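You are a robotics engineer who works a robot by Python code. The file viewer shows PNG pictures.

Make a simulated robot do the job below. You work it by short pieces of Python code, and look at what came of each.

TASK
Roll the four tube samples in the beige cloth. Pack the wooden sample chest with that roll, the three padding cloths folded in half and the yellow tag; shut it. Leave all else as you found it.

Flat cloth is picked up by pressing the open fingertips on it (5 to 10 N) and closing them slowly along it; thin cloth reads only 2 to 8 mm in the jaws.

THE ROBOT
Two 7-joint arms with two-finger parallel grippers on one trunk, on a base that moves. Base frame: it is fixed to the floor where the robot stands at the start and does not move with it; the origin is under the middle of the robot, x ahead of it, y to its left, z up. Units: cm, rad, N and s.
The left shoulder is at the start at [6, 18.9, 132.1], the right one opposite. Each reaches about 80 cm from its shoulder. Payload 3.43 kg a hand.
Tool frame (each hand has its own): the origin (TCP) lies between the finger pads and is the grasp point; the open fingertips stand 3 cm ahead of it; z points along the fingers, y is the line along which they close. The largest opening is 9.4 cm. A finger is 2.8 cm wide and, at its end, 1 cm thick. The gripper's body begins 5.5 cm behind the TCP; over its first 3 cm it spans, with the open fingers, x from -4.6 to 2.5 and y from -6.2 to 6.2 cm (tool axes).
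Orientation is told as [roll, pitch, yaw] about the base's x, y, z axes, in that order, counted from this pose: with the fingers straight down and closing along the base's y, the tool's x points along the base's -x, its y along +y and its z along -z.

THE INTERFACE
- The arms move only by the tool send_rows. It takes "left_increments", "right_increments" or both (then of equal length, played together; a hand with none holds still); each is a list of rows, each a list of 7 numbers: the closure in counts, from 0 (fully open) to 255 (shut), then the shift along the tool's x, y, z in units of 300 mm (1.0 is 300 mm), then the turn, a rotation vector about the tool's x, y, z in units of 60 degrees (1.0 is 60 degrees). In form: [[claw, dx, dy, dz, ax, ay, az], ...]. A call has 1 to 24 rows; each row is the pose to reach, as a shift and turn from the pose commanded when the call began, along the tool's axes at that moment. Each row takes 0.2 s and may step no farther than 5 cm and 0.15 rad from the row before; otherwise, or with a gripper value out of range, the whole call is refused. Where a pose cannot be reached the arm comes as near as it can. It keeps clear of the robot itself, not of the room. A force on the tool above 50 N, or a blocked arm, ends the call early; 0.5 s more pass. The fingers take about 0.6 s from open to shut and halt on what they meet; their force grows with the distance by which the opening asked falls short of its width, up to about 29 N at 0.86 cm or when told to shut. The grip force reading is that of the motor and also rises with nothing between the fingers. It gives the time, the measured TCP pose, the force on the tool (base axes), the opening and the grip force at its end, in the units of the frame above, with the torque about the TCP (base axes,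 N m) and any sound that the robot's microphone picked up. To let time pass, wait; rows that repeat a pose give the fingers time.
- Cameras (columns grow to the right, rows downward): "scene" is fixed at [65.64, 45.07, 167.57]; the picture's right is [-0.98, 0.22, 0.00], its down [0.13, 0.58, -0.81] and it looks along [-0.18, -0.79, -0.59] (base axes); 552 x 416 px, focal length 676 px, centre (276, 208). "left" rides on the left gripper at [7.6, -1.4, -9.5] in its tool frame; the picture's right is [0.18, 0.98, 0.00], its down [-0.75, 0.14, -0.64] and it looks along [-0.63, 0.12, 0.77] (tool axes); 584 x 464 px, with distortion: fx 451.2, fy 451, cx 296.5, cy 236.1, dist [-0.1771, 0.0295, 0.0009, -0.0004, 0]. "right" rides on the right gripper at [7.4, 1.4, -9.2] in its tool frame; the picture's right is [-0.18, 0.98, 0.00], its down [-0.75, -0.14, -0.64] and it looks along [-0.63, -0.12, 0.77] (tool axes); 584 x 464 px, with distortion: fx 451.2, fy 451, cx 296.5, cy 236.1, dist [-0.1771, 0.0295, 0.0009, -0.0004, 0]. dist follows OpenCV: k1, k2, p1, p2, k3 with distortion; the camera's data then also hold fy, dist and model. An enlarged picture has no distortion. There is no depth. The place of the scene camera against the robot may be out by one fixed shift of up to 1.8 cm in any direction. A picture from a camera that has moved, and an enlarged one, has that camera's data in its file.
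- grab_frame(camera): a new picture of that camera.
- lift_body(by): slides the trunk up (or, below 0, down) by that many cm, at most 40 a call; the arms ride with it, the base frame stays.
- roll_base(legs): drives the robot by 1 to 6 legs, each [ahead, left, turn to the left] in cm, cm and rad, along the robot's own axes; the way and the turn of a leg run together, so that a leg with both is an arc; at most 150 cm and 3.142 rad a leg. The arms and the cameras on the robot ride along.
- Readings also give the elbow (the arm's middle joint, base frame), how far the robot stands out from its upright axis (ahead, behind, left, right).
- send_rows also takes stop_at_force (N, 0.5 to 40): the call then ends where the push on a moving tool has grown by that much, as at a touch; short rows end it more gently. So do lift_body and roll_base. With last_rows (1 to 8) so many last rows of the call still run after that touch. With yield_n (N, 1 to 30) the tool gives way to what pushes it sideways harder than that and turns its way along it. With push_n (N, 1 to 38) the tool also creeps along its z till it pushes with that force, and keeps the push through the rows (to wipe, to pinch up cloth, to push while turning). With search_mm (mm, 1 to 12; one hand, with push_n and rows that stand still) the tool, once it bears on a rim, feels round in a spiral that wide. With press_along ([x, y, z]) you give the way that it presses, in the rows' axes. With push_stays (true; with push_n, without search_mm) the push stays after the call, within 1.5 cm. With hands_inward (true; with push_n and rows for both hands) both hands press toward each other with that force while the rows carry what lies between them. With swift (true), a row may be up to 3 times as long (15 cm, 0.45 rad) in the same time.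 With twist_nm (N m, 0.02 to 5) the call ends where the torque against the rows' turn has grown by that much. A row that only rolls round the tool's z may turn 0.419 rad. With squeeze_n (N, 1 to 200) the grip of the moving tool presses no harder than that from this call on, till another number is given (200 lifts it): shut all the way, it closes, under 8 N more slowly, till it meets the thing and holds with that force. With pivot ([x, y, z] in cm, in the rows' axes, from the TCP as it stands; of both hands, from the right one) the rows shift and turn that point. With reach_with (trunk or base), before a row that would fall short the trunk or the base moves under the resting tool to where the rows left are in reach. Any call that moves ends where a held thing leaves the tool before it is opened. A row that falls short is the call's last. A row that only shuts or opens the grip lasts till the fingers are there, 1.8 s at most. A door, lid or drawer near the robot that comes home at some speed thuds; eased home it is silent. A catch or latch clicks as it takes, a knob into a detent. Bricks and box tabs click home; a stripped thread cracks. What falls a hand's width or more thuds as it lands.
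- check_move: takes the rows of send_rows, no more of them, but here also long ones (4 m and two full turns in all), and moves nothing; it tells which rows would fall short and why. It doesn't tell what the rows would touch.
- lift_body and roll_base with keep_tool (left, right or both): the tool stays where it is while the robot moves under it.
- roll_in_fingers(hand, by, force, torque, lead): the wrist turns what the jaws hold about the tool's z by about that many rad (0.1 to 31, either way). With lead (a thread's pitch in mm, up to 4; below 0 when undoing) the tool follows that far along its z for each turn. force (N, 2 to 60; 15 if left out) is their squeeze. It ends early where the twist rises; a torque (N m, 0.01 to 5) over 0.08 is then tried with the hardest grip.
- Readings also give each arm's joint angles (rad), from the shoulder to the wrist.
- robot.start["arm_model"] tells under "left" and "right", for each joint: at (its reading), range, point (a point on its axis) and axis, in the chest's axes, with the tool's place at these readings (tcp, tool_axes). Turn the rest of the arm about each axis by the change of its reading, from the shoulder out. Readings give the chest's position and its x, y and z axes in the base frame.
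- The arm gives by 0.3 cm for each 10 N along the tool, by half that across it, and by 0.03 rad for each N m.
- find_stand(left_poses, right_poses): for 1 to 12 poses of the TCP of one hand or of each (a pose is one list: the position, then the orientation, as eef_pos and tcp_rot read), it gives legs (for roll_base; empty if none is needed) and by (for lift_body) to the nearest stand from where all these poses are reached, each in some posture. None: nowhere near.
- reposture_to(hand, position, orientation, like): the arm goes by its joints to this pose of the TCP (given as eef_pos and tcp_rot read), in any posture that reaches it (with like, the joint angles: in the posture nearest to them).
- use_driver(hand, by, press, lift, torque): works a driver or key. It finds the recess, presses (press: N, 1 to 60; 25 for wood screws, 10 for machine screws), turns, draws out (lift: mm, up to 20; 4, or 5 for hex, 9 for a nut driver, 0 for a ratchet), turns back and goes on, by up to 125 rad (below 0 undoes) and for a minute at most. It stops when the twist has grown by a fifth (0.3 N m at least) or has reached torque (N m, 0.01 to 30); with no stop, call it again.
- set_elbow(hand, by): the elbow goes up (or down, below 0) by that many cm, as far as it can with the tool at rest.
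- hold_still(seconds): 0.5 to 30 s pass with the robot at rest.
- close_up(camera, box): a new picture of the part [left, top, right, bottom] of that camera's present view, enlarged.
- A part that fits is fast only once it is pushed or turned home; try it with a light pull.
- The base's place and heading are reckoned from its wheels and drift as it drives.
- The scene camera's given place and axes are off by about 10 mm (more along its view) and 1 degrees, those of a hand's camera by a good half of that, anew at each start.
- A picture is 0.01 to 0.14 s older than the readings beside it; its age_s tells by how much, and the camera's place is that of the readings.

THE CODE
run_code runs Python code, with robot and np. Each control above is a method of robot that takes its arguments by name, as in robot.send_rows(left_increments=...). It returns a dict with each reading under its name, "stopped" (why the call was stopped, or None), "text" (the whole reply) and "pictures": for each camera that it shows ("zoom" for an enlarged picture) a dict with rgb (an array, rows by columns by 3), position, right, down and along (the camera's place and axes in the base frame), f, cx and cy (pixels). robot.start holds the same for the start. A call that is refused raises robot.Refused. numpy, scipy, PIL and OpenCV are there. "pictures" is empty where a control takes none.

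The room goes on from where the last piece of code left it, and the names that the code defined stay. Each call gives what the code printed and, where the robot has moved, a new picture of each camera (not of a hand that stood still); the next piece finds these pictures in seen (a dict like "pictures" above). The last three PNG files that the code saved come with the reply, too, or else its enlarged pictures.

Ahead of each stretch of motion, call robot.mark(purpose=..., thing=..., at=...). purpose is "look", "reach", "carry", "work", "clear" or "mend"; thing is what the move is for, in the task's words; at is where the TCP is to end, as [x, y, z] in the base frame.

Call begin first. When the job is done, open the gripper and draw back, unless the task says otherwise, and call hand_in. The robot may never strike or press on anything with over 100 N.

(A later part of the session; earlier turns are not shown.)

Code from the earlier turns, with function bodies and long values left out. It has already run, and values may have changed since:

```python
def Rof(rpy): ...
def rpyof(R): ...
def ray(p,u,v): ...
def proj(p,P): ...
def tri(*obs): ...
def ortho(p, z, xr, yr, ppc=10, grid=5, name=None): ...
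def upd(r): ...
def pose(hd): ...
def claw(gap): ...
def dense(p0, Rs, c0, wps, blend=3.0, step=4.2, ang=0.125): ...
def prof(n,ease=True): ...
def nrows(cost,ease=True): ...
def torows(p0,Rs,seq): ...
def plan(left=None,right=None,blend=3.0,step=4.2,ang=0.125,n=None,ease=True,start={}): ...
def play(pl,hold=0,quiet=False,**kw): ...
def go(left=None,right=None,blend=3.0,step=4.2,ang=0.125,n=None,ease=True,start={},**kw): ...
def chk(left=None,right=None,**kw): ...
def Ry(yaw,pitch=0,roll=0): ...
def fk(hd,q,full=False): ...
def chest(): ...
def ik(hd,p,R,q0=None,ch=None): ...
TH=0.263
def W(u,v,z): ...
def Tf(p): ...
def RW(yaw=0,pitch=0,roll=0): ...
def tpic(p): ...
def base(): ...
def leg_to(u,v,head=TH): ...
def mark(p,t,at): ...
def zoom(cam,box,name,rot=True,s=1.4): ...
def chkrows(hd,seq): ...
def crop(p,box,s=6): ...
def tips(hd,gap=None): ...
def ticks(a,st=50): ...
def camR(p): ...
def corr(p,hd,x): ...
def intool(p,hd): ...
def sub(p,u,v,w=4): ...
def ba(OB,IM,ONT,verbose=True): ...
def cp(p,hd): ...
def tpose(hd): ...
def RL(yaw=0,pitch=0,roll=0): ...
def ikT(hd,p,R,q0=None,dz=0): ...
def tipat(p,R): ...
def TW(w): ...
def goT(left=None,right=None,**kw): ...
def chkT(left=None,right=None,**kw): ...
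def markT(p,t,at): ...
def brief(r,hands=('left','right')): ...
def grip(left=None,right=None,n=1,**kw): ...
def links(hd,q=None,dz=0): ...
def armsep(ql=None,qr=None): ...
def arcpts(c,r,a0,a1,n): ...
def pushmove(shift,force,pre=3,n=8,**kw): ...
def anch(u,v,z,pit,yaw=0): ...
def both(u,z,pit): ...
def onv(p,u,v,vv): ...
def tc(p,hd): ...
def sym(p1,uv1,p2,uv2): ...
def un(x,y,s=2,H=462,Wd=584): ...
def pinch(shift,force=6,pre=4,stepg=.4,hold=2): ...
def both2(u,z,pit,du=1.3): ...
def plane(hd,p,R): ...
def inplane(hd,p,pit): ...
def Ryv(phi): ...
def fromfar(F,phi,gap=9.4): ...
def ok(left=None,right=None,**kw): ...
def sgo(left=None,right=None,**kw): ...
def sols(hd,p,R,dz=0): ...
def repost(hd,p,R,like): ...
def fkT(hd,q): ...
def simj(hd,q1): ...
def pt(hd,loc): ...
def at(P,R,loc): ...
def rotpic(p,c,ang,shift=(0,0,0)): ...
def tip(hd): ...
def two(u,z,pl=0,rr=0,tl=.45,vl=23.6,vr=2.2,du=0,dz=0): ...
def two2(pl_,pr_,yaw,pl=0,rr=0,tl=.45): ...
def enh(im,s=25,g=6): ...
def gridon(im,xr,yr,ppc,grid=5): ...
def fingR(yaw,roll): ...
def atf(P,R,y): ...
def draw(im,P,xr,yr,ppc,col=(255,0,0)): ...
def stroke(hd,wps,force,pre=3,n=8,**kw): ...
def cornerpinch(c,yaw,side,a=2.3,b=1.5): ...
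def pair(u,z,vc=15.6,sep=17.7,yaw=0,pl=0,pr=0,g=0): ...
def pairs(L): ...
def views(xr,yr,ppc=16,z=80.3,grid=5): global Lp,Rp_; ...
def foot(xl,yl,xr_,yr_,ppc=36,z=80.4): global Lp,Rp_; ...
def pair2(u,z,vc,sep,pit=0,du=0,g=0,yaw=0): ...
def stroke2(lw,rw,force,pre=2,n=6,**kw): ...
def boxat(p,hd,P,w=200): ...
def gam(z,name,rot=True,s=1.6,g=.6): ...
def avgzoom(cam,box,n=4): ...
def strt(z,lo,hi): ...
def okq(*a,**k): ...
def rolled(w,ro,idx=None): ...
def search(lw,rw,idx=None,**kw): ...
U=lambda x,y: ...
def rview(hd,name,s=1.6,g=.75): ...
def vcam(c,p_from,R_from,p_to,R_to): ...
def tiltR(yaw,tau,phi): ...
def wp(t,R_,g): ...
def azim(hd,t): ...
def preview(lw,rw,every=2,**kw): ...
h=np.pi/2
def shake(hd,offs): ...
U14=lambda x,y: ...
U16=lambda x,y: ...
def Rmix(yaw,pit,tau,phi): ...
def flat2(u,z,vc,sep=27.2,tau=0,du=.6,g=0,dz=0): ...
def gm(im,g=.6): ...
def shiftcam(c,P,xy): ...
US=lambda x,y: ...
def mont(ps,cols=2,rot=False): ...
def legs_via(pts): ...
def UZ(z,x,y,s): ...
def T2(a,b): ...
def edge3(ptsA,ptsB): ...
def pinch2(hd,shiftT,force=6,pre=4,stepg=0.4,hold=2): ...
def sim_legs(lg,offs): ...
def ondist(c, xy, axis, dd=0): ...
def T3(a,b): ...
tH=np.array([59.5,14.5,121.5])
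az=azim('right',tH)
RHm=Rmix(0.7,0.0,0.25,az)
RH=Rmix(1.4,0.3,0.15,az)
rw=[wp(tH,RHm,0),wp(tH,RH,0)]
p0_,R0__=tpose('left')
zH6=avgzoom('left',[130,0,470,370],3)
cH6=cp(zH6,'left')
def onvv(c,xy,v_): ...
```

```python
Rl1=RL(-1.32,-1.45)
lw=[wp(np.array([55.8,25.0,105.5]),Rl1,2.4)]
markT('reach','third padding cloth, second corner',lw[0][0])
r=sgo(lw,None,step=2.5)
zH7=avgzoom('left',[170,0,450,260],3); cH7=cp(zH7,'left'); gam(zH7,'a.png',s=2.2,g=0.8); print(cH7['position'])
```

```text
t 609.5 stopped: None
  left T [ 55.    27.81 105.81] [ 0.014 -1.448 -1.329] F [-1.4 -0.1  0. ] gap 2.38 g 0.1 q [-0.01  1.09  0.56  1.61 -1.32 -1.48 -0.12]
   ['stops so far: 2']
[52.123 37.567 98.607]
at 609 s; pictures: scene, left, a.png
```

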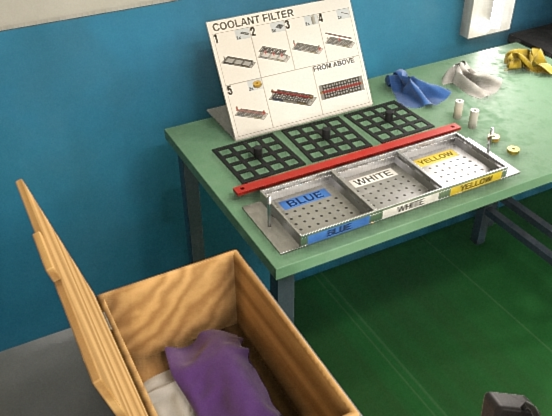

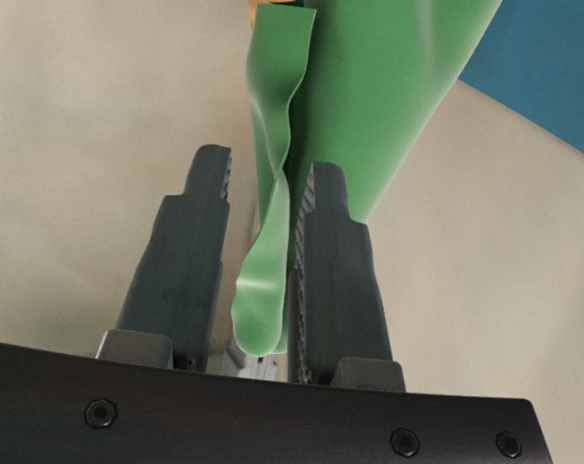

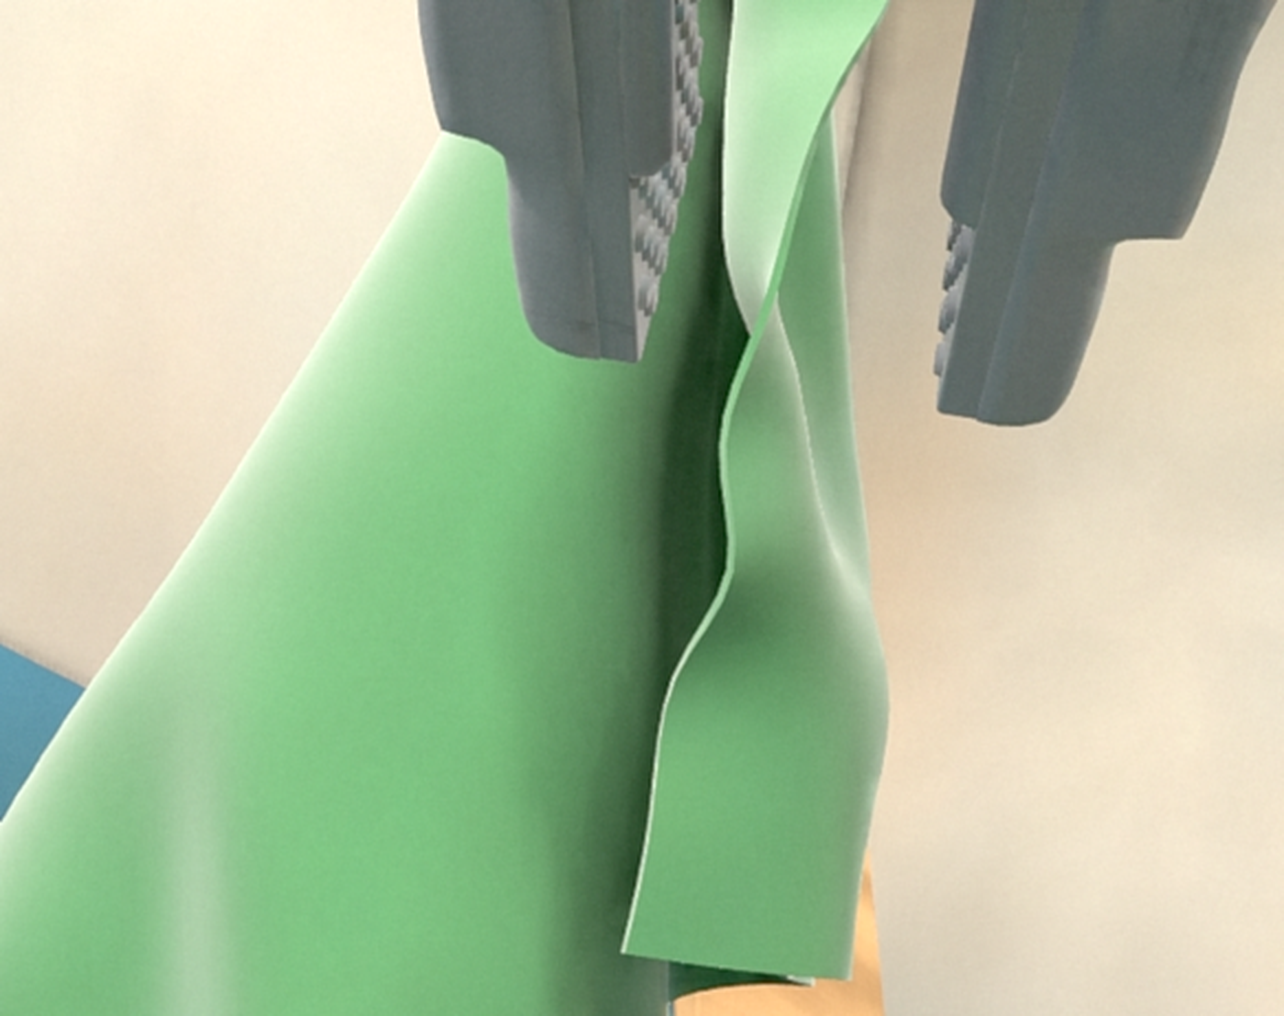

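```python
def T4(a,b): return tri((cH6,*UZ(zH6,*a,2.2)),(cH7,*UZ(zH7,*b,2.2)))
for nm,a,b in [('N',(693,797),(624,952)),('e5',(711,672),(672,685)),('e4',(749,620),(729,575)),('e3',(750,550),(722,435)),('x',(757,520),(752,335)),('b',(783,803),(850,978))]:
    print(nm,T4(a,b))
for loc in [(1.4,-1.19,3),(1.4,1.19,3)]:
    P=pt('left',loc); x,y=np.ravel(proj(cH7,P))[:2]; print(np.round(P,1),(583-x)*2.2,(461-y)*2.2)
print(np.round(ondist(cH7,UZ(zH7,637,360,2.2),pt('left',(1.4,1.19,3))),2))
```

```text
N (array([ 58.399,  19.372, 100.046]), [0.04, 0.04])
e5 (array([ 58.438,  19.346, 102.758]), [0.05, 0.05])
e4 (array([ 57.768,  20.045, 103.89 ]), [0.02, 0.02])
e3 (array([ 57.982,  20.542, 105.344]), [0.01, 0.01])
x (array([ 57.809,  20.921, 106.19 ]), [0.26, 0.26])
b (array([ 56.384,  17.596, 100.372]), [0.01, 0.01])
[ 54.6  24.8 104.1] 951.7863700246138 407.82615251873864
[ 56.9  25.4 104.1] 672.4005257365752 361.1091712431844
[ 57.15  25.5  104.  ]
at 609 s; pictures: none, as the robot has not moved
```

```python
Rl1=RL(-1.48,-1.5)
lw=[wp(np.array([56.72,22.4,105.6]),Rl1,2.4)]
r=sgo(lw,None,step=1.5); print(tip('left'))
zH8=avgzoom('left',[190,0,430,240],3); cH8=cp(zH8,'left'); gam(zH8,'a.png',s=2.2,g=0.8); print(cH8['position'])
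def px(z,c,P,s=2.2):
    x,y=np.ravel(proj(c,np.array(P,float)))[:2]; H_,W__=z['rgb'].shape[:2]
    return (round((W__-1-x+.5)*s-.5),round((H_-1-y+.5)*s-.5))
for P in [(58.4,19.37,100.05),(58.44,19.35,102.76),(57.77,20.05,103.9),(57.98,20.54,105.34),(57.8,20.9,106.2)]: print(P,px(zH8,cH8,P))
```

```text
t 610.4 stopped: None
  left T [ 56.46  25.37 105.9 ] [-0.037 -1.504 -1.446] F [-1.1 -0.3  0.1] gap 2.38 g 0.0 q [-0.06  1.19  0.47  1.45 -1.46 -1.5   0.04]
   ['stops so far: 2']
[ 56.72   22.393 105.7  ]
[55.267 35.079 98.104]
(58.4, 19.37, 100.05) (555, 965)
(58.44, 19.35, 102.76) (623, 628)
(57.77, 20.05, 103.9) (713, 486)
(57.98, 20.54, 105.34) (715, 313)
(57.8, 20.9, 106.2) (748, 214)
at 611 s; pictures: scene, left, a.png
```

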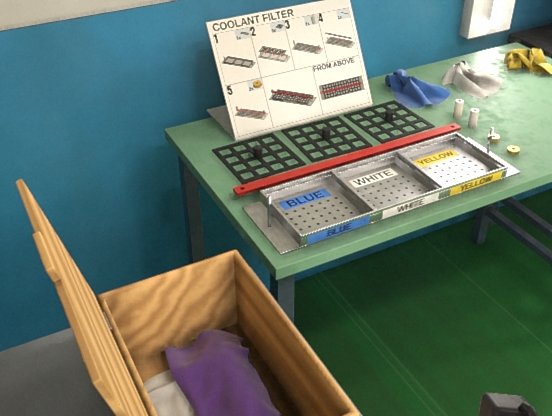

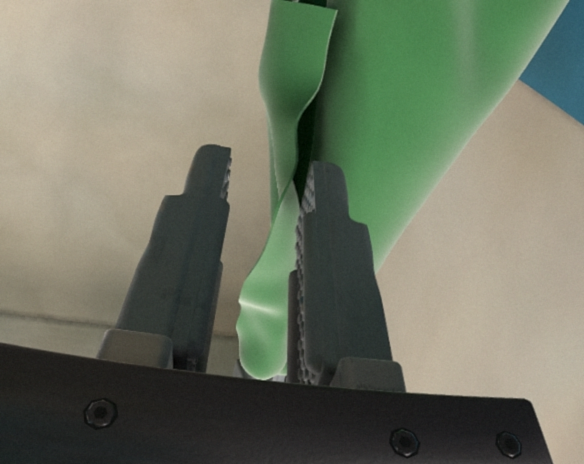

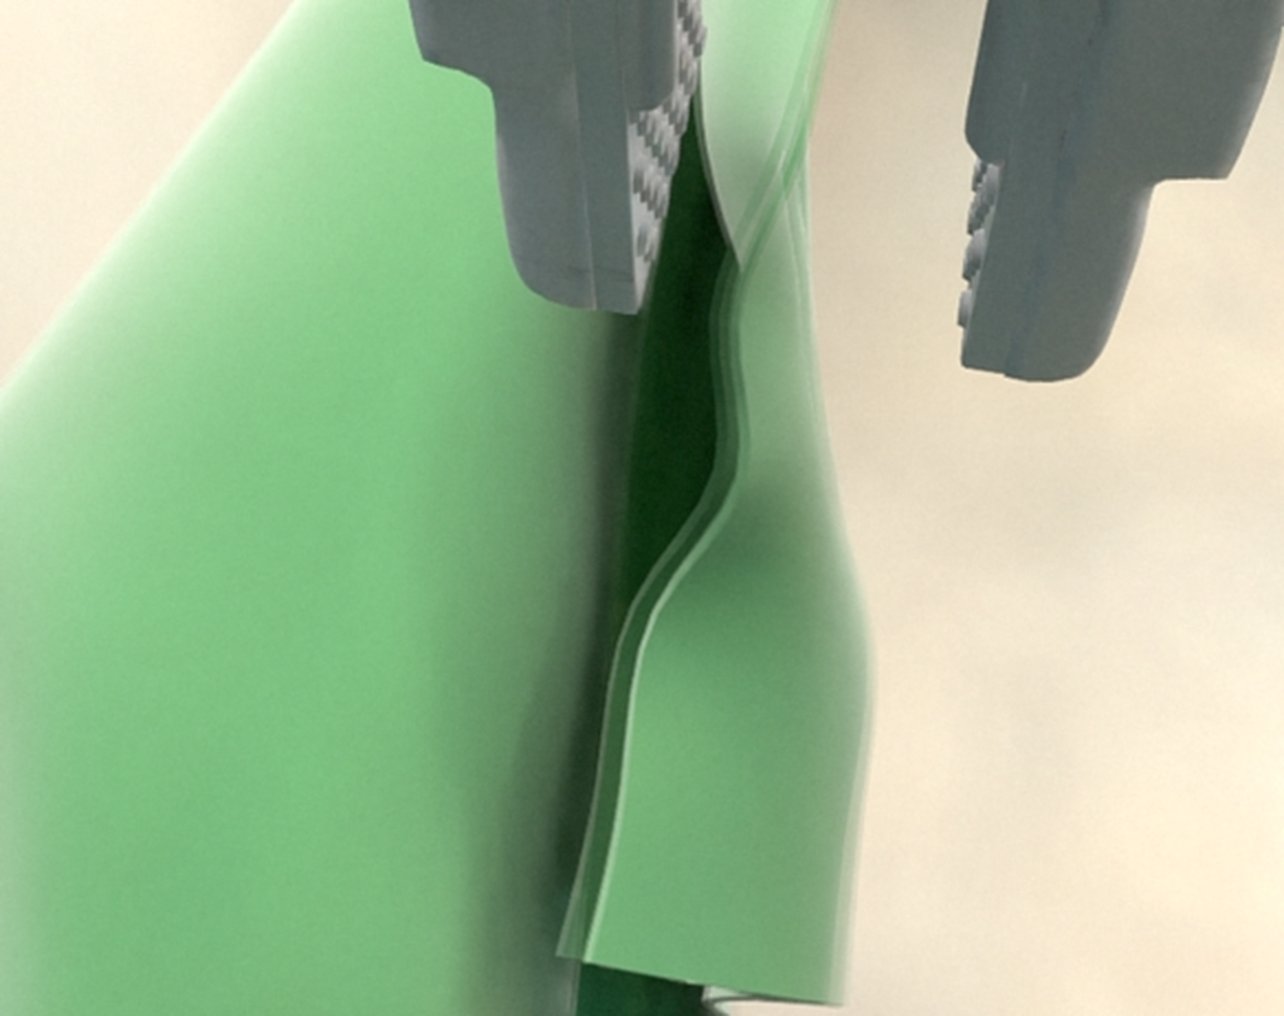

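```python
lw=[wp(np.array([56.92,20.0,105.5]),Rl1,2.4),wp(np.array([56.7,18.8,105.2]),Rl1,2.4)]
r=sgo(lw,None,step=0.9); print(tip('left'))
zH9=avgzoom('left',[170,0,450,270],1); gam(zH9,'a.png',s=2.0,g=0.8)
rview('right','b.png')
```

```text
t 613.1 stopped: None
  left T [ 56.51  21.71 105.36] [ 0.019 -1.497 -1.502] F [-1.3  0.   0. ] gap 2.38 g 0.0 q [-0.17  1.2   0.46  1.42 -1.35 -1.49  0.04]
   ['stops so far: 2']
[ 56.769  18.726 105.139]
at 613 s; pictures: scene, left, a.png, b.png
```

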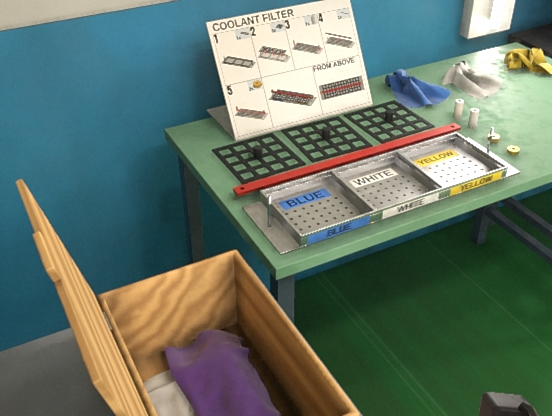

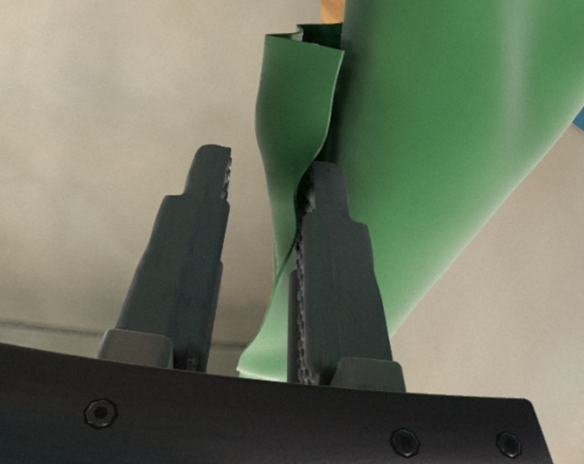

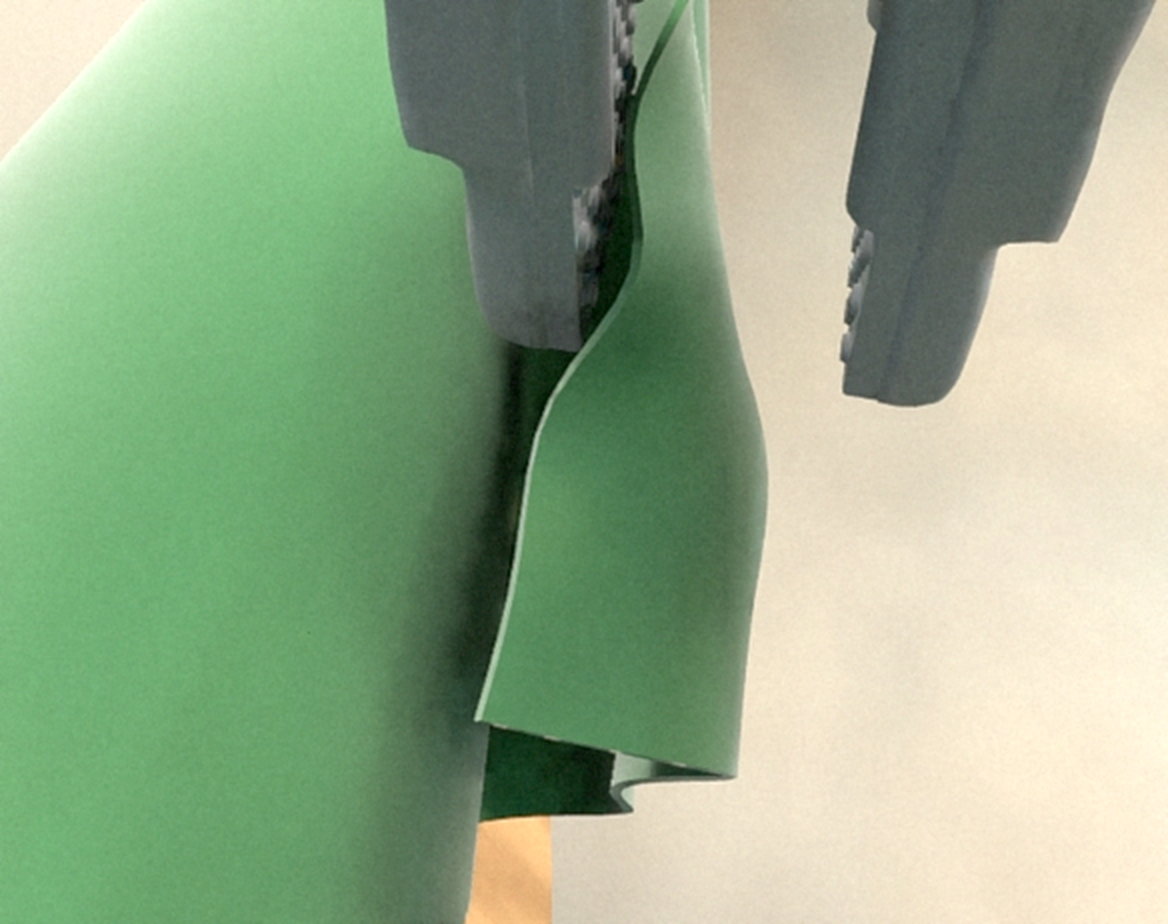

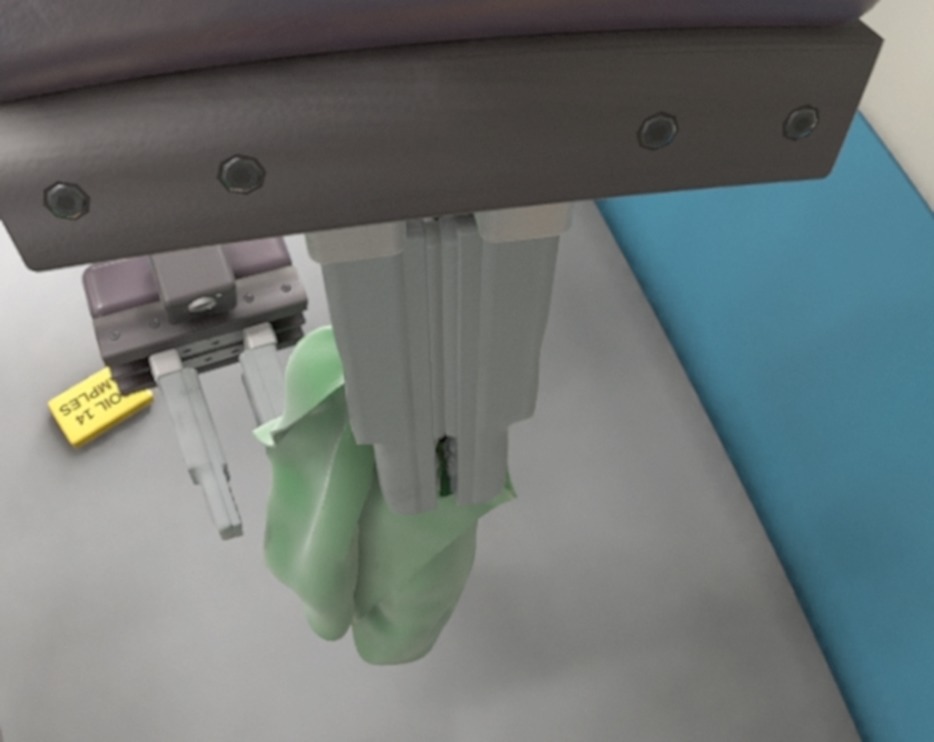

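```python
Rl2=RL(-1.6,-1.5)
lw=[wp(np.array([56.65,18.0,104.3]),Rl1,2.4),wp(np.array([56.55,17.6,103.0]),Rl2,2.4),wp(np.array([56.45,17.4,101.8]),Rl2,2.4)]
r=sgo(lw,None,step=0.8); print(tip('left'))
zH9=avgzoom('left',[170,0,450,270],1); gam(zH9,'a.png',s=2.0,g=0.8)
rview('right','b.png')
```

```text
t 614.6 stopped: None
  left T [ 56.54  20.44 102.02] [-0.002 -1.503 -1.595] F [-1.6 -0.1  0.1] gap 2.38 g 0.2 q [-0.19  1.37  0.39  1.24 -1.45 -1.48  0.13]
   ['stops so far: 2']
[ 56.461  17.452 101.817]
at 615 s; pictures: scene, left, a.png, b.png
```

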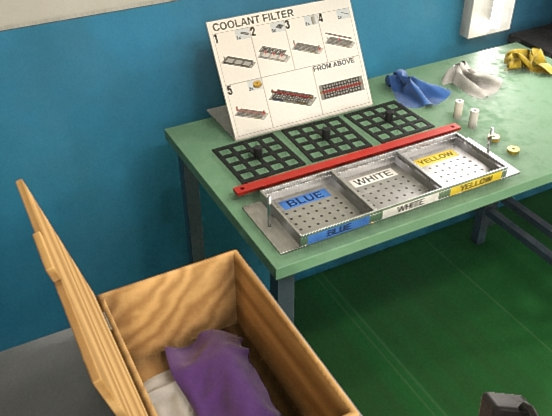

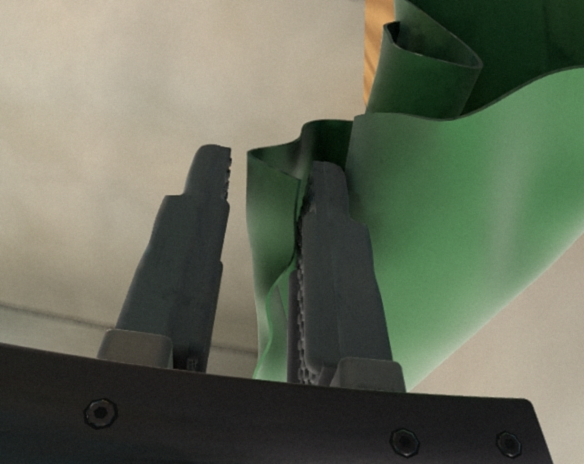

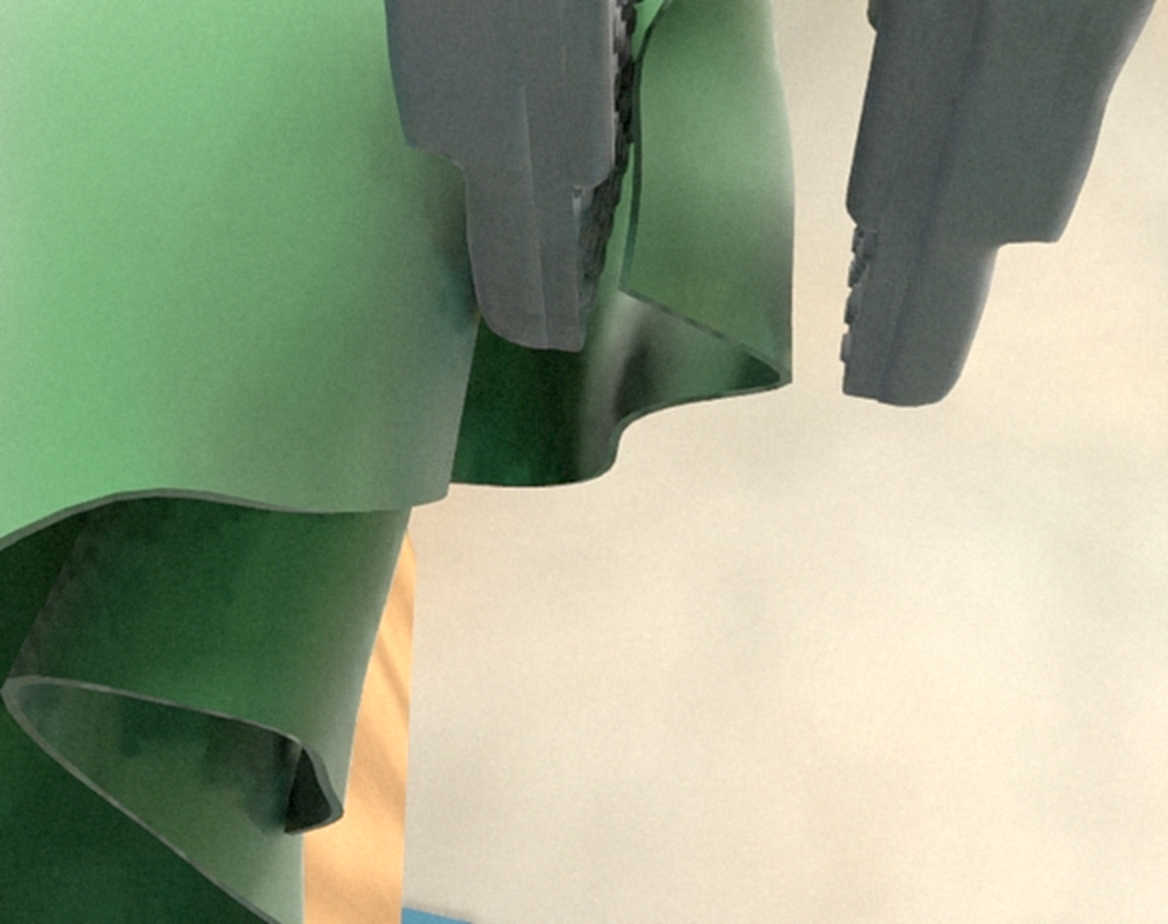

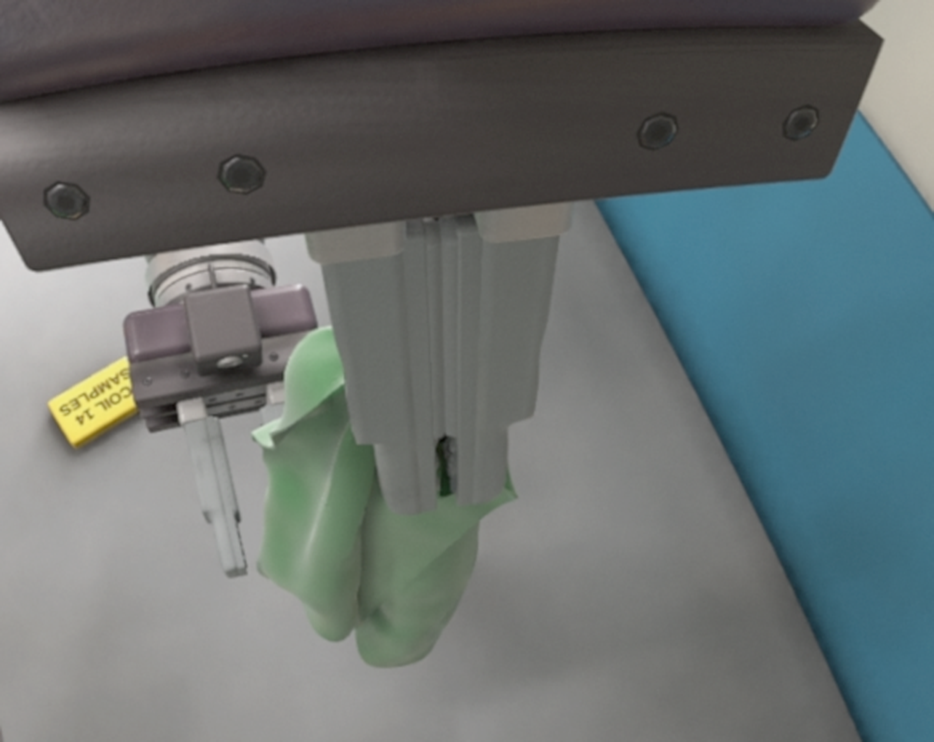

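```python
markT('work','third padding cloth, second corner',tpose('left')[0])
lw=[wp(np.array([56.55,17.15,101.7]),Rl2,1.9),wp(np.array([56.8,17.1,101.7]),Rl2,1.0),wp(np.array([56.95,17.1,101.7]),Rl2,0)]
r=sgo(lw,None,n=6,hold=3); print(tip('left'))
zH9=avgzoom('left',[170,0,450,270],1); gam(zH9,'a.png',s=2.0,g=0.7)
```

```text
t 616.8 stopped: None
  left T [ 57.06  20.06 101.91] [-0.024 -1.498 -1.572] F [-1.8 -0.2  0.2] gap 0.2 g 28.5 q [-0.2   1.38  0.38  1.22 -1.44 -1.48  0.16]
   ['stops so far: 2']
[ 56.981  17.065 101.692]
at 617 s; pictures: scene, left, a.png
```

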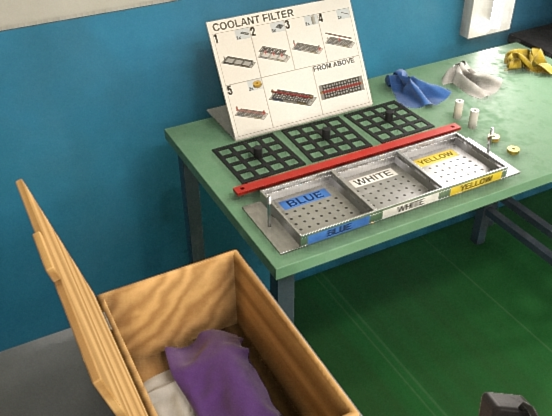

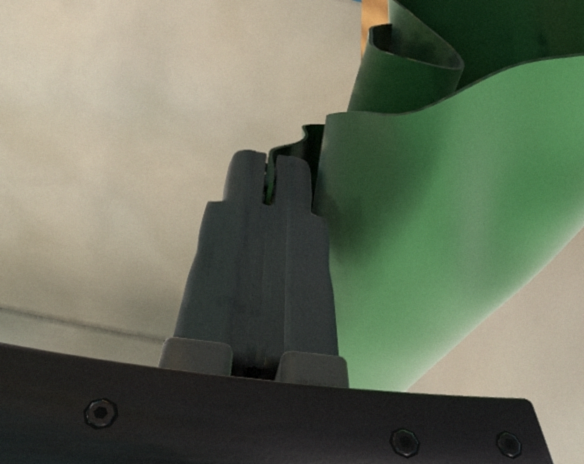

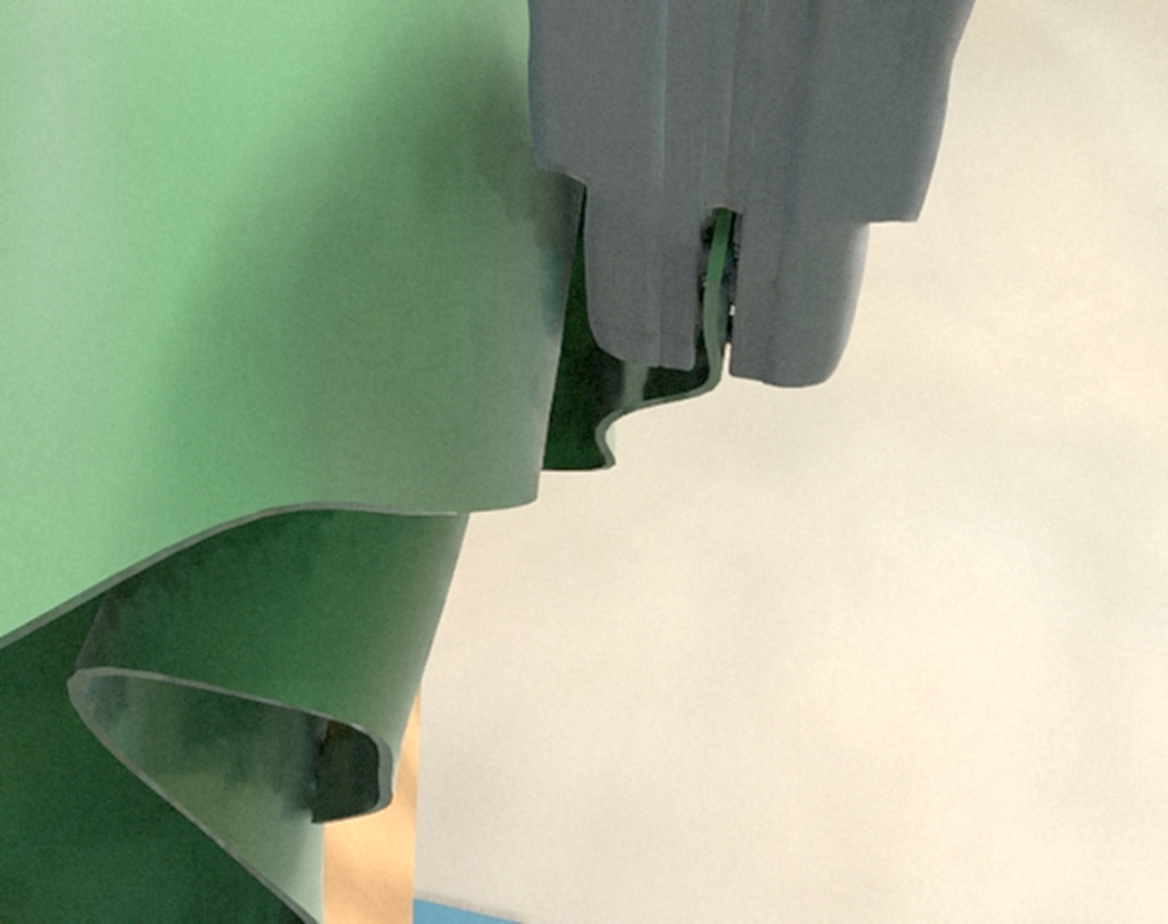

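```python
tl0=tip('left'); tr0=tip('right'); print(np.linalg.norm(tl0-tr0))
def plan_spread(t1=0.45,t2=0.8,t3=0.55,sep=21.0,vc=27.0):
    pl=[np.array(x,float) for x in [(57.3,26,105.5),(57.5,33,112),(57.5,vc+sep/2-0.5,117.5),(57.5,vc+sep/2,120)]]
    pr=[np.array(x,float) for x in [(59,15,121.5),(58.2,15.5,121),(57.5,vc-sep/2,120.5),(57.1,vc-sep/2,120)]]
    Rl=[Rmix(-h,-1.0,t1,azim('left',pl[0])),Rmix(-h,-0.4,t2,azim('left',pl[1])),Rmix(-h,0,t3,azim('left',pl[2])),RL(-h)]
    Rr_=[Rmix(1.45,0.22,0.12,azim('right',pr[0])),Rmix(1.5,0.12,0.08,azim('right',pr[1])),Rmix(1.55,0.04,0.03,azim('right',pr[2])),RL(h)]
    return [wp(a,b,0) for a,b in zip(pl,Rl)],[wp(a,b,0) for a,b in zip(pr,Rr_)]
lw,rw=plan_spread(); preview(lw,rw,ang=0.12)
```

```text
20.150380894528055
0 d 19.9 sep 22.8 [-0.18  1.33  0.4   1.27 -1.45 -1.45  0.09] [-0.28  0.37  0.1   1.88 -0.39  0.82 -0.8 ]
2 d 19.3 sep 22.2 [-0.09  1.14  0.49  1.45 -1.46 -1.34 -0.14] [-0.27  0.36  0.1   1.89 -0.36  0.81 -0.85]
4 d 19.4 sep 22.3 [-0.    0.94  0.56  1.61 -1.42 -1.24 -0.39] [-0.26  0.35  0.1   1.9  -0.32  0.79 -0.91]
6 d 19.1 sep 21.7 [ 0.02  0.72  0.63  1.81 -1.23 -1.13 -0.6 ] [-0.24  0.35  0.1   1.91 -0.28  0.78 -0.97]
8 d 19.3 sep 21.6 [ 0.    0.51  0.69  1.98 -1.   -1.05 -0.81] [-0.23  0.34  0.1   1.92 -0.24  0.76 -1.03]
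10 d 19.9 sep 21.7 [-0.05  0.32  0.7   2.12 -0.75 -0.93 -0.95] [-0.22  0.34  0.1   1.92 -0.2   0.75 -1.09]
12 d 20.2 sep 21.4 [-0.16  0.17  0.59  2.2  -0.58 -0.59 -0.91] [-0.21  0.33  0.1   1.93 -0.15  0.75 -1.15]
14 d 20.9 sep 21.4 [-0.27  0.04  0.54  2.15 -0.28 -0.18 -1.06] [-0.2   0.34  0.1   1.93 -0.11  0.75 -1.21]
16 d 21.0 sep 21.2 [-0.29  0.16  0.33  2.09  0.01  0.2  -1.33] [-0.19  0.34  0.1   1.93 -0.07  0.75 -1.27]
18 d 20.9 sep 21.0 [-0.28  0.28  0.23  1.91  0.    0.59 -1.33] [-0.18  0.35  0.1   1.93 -0.02  0.75 -1.33]
20 d 21.0 sep 21.0 [-0.28  0.37  0.18  1.8  -0.    0.8  -1.33] [-0.17  0.35  0.1   1.93  0.    0.76 -1.37]
ok True
at 617 s; pictures: scene
```

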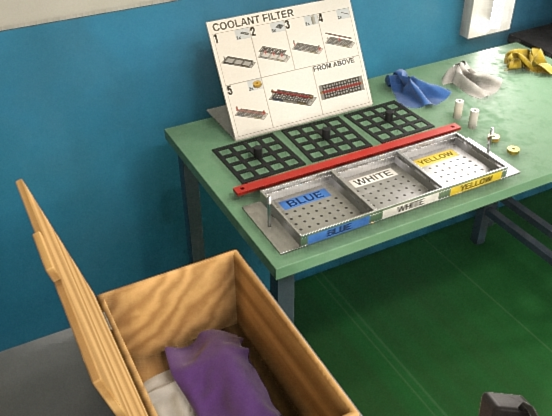

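```python
markT('work','third padding cloth',lw[-1][0])
r=sgo(lw,rw,ang=0.12)
rview('left','a.png'); rview('right','b.png')
```

```text
t 621.8 stopped: None
  left T [ 57.48  37.54 123.08] [ 0.004  0.002 -1.577] F [-0.6  0.3  0.3] gap 0.2 g 29.2 q [-0.28  0.48 -0.05  1.94 -0.    0.78 -1.33]
  right T [ 57.06  16.53 123.  ] [-0.002  0.005  1.568] F [-0.1  0.   0.1] gap 0.27 g 28.9 q [-0.18  0.27  0.25  1.85 -0.01  0.77 -1.35]
   ['stops so far: 2']
at 623 s; pictures: scene, right, left, a.png, b.png
```

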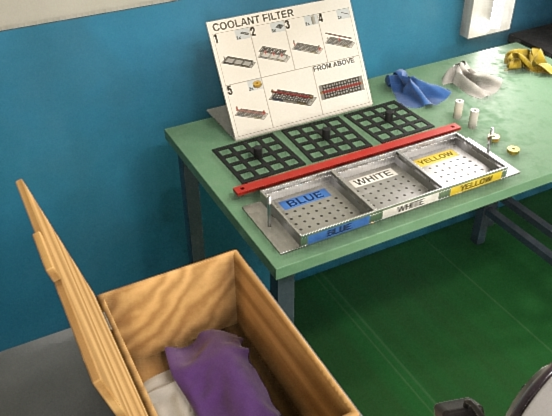

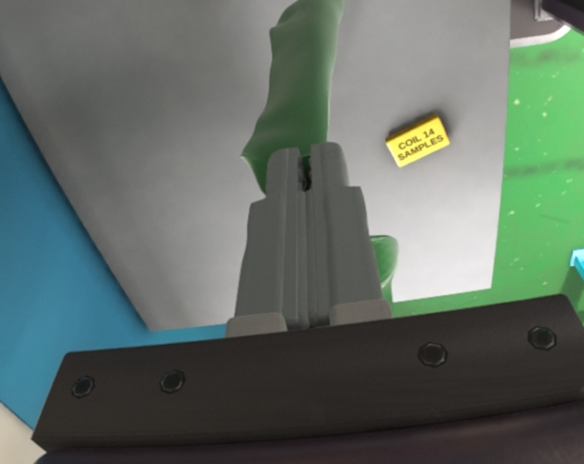

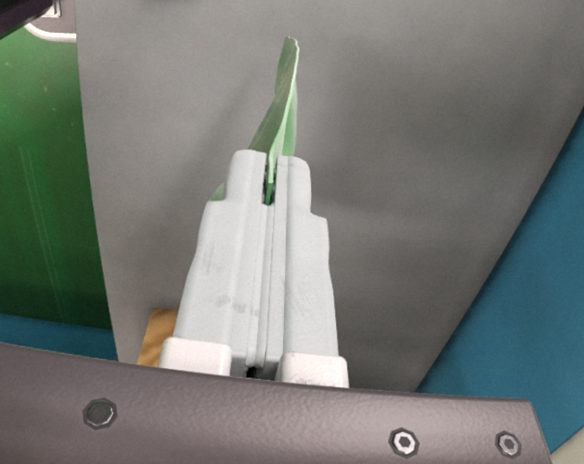

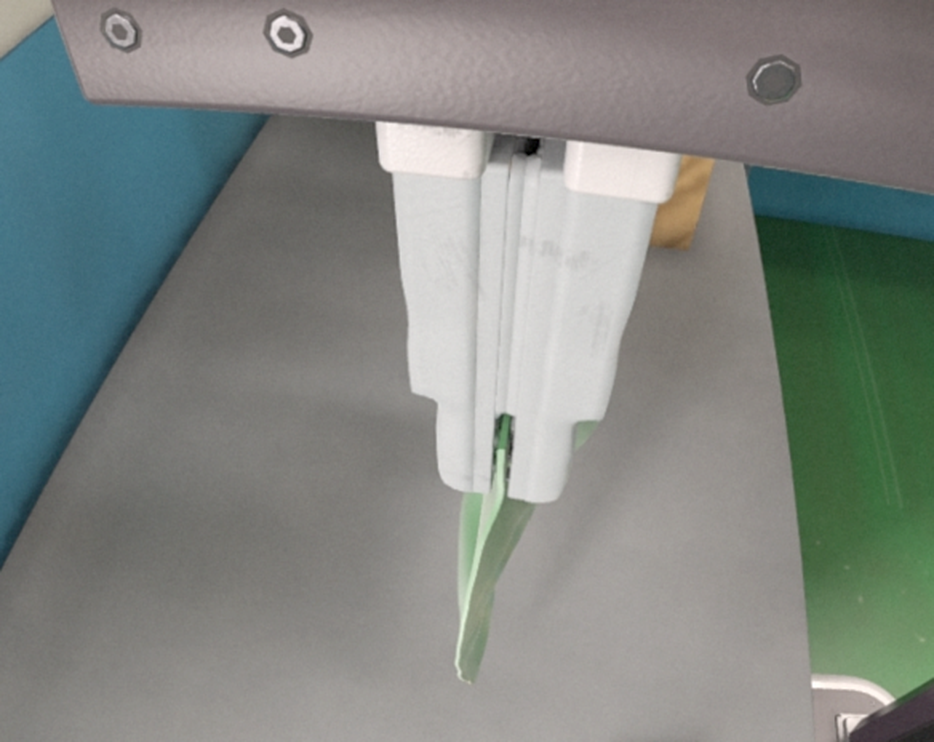

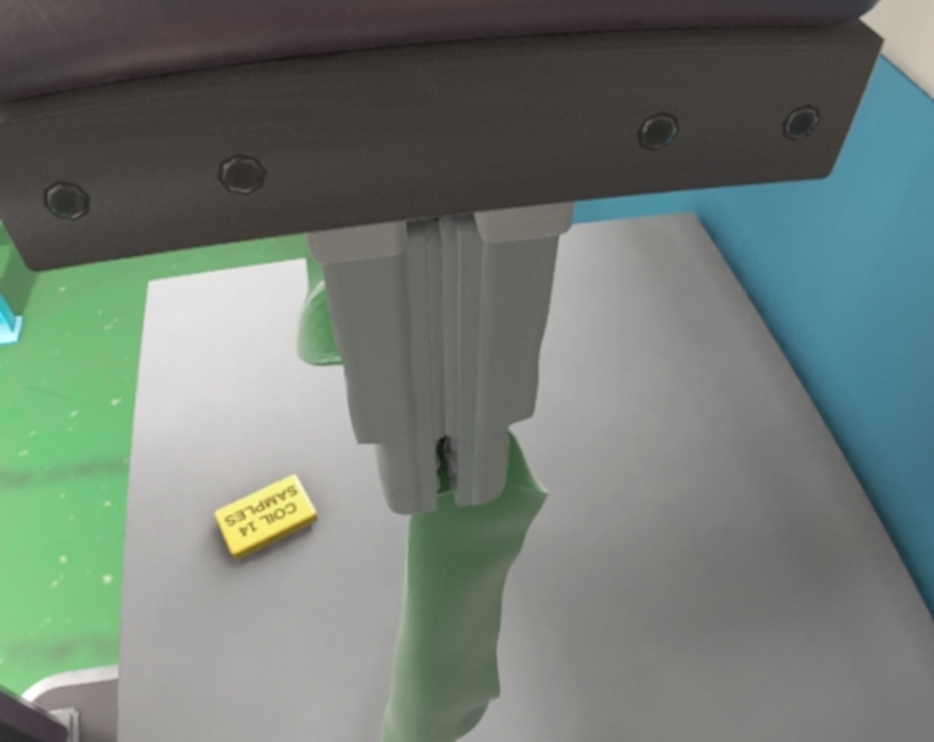

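```python
b=base(); bT=Tf(np.array([b[0],b[1],0])); print(bT,b[2]-TH)
cL=cp(seen['left'],'left')
d=ray(cL,291,38); d=d[1] if isinstance(d,tuple) else d; o=np.array(cL['position']); print(o,[np.round(o+d*(zz-o[2])/d[2],1) for zz in (100,96,92,88)])
def two_tips(u,z,vc,sep,tau=0,du=0.4,g=0):
    a=np.array([u+du/2,vc+sep/2,z]); c=np.array([u-du/2,vc-sep/2,z])
    return wp(a,tiltR(-h,tau,azim('left',a)),g), wp(c,tiltR(h,tau,azim('right',c)),g)
l_,r_=two_tips(56,123,26.5,23.5)
markT('work','third padding cloth',l_[0])
r=sgo([l_],[r_],step=0.8,hold=2)
rview('left','a.png'); rview('right','b.png')
```

```text
[14.551 27.544  0.   ] 0.033999999999999975
[ 57.154  45.911 132.201] [array([ 58.4,  37.1, 100. ]), array([58.6, 36. , 96. ]), array([58.7, 34.9, 92. ]), array([58.9, 33.9, 88. ])]
t 624.5 stopped: None
  left T [ 56.19  38.27 126.  ] [-0.002 -0.002 -1.57 ] F [-0.1  0.3  0.4] gap 0.2 g 28.4 q [-0.26  0.4  -0.08  1.96  0.    0.85 -1.34]
  right T [ 55.86  14.78 125.95] [0.005 0.    1.566] F [-0.3  0.1 -0.1] gap 0.27 g 29.3 q [-0.13  0.2   0.22  1.88  0.    0.85 -1.4 ]
   ['stops so far: 2']
at 625 s; pictures: scene, right, left, a.png, b.png
```

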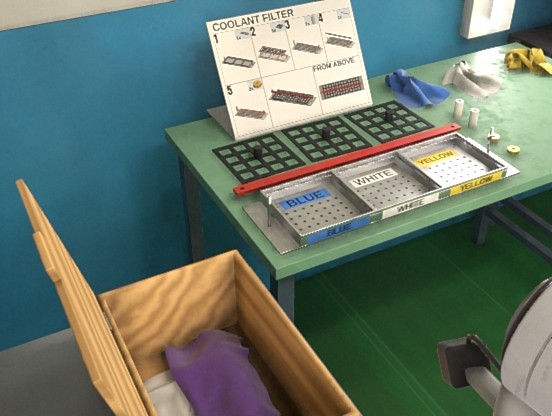

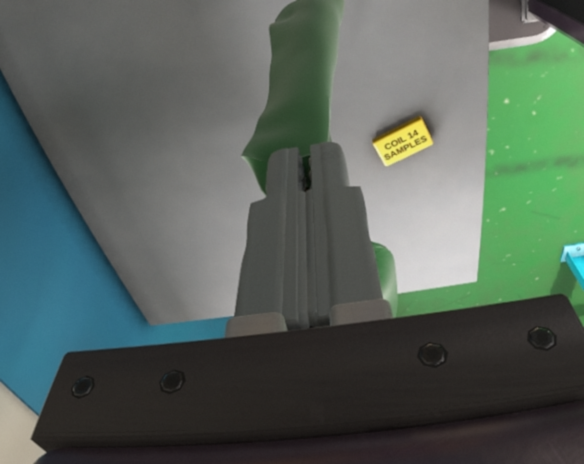

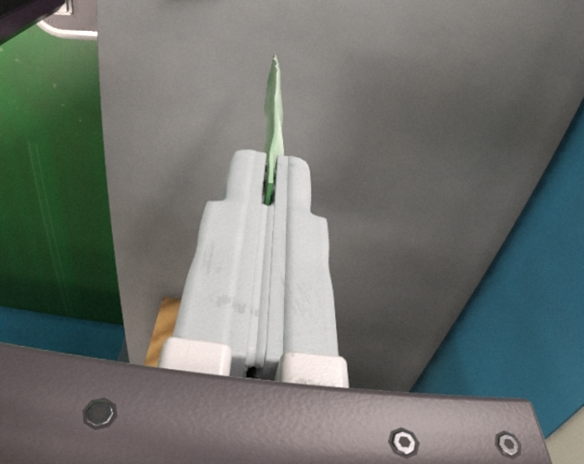

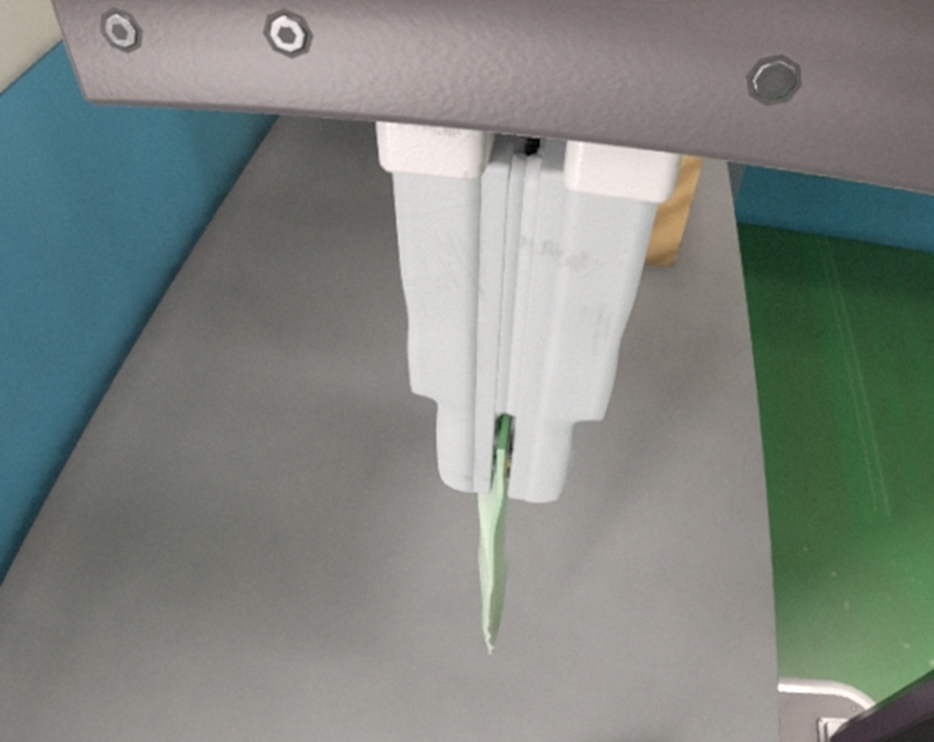

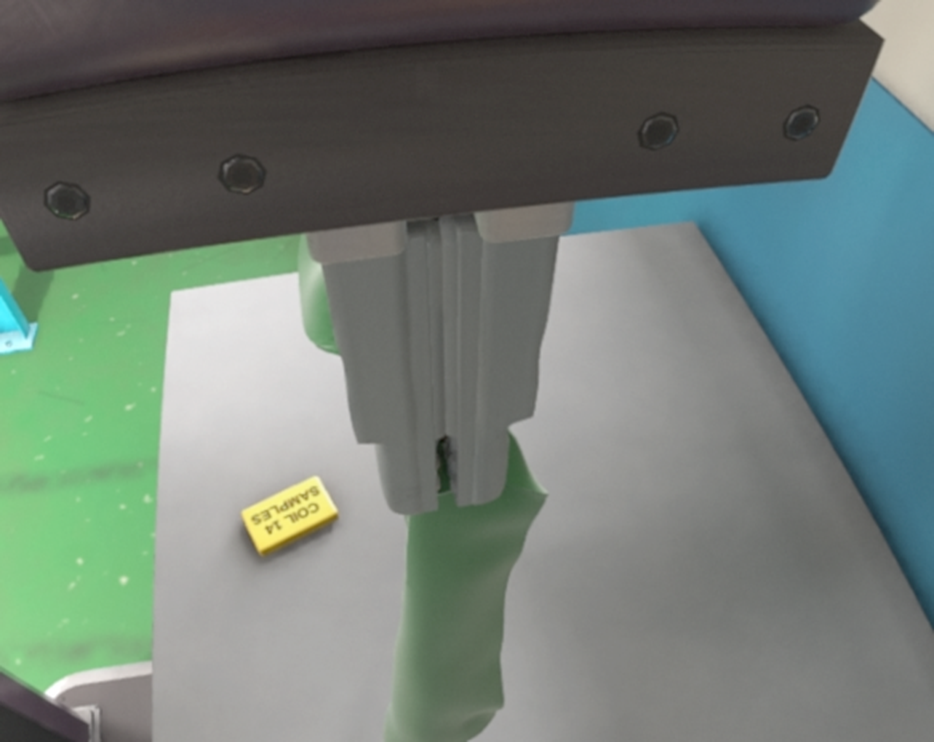

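```python
markT('carry','third padding cloth',(55,-20,133))
r=robot.lift_body(by=7); upd(r)
lg=legs_via([(14,-28.8,0)]); print(lg)
r=robot.roll_base(legs=lg); upd(r); brief(r)
b=base(); print(Tf(np.array([b[0],b[1],0])), b[2]-TH)
z_=avgzoom('scene',[100,130,400,416],3); gam(z_,'a.png',rot=False,s=2.2,g=0.7)
rview('left','b.png'); rview('right','c.png')
```

```text
[[-1.5090286263881993, -56.32931399008281, -0.033999999999999975]]
t 630.7 stopped: None
  left T [ 55.65 -19.68 132.96] [-0.002  0.    -1.605] F [-0.3  0.4  0.3] gap 0.2 g 28.7 q [-0.26  0.41 -0.08  1.97  0.    0.85 -1.34]
  right T [ 54.5  -43.18 132.99] [ 0.002 -0.009  1.54 ] F [ 0.   0.  -0.1] gap 0.27 g 29.1 q [-0.12  0.18  0.24  1.87  0.01  0.84 -1.42]
   ['stops so far: 2']
[ 13.239 -28.833   0.   ] 0.0020000000000000018
at 632 s; pictures: scene, right, left, a.png, b.png, c.png
```

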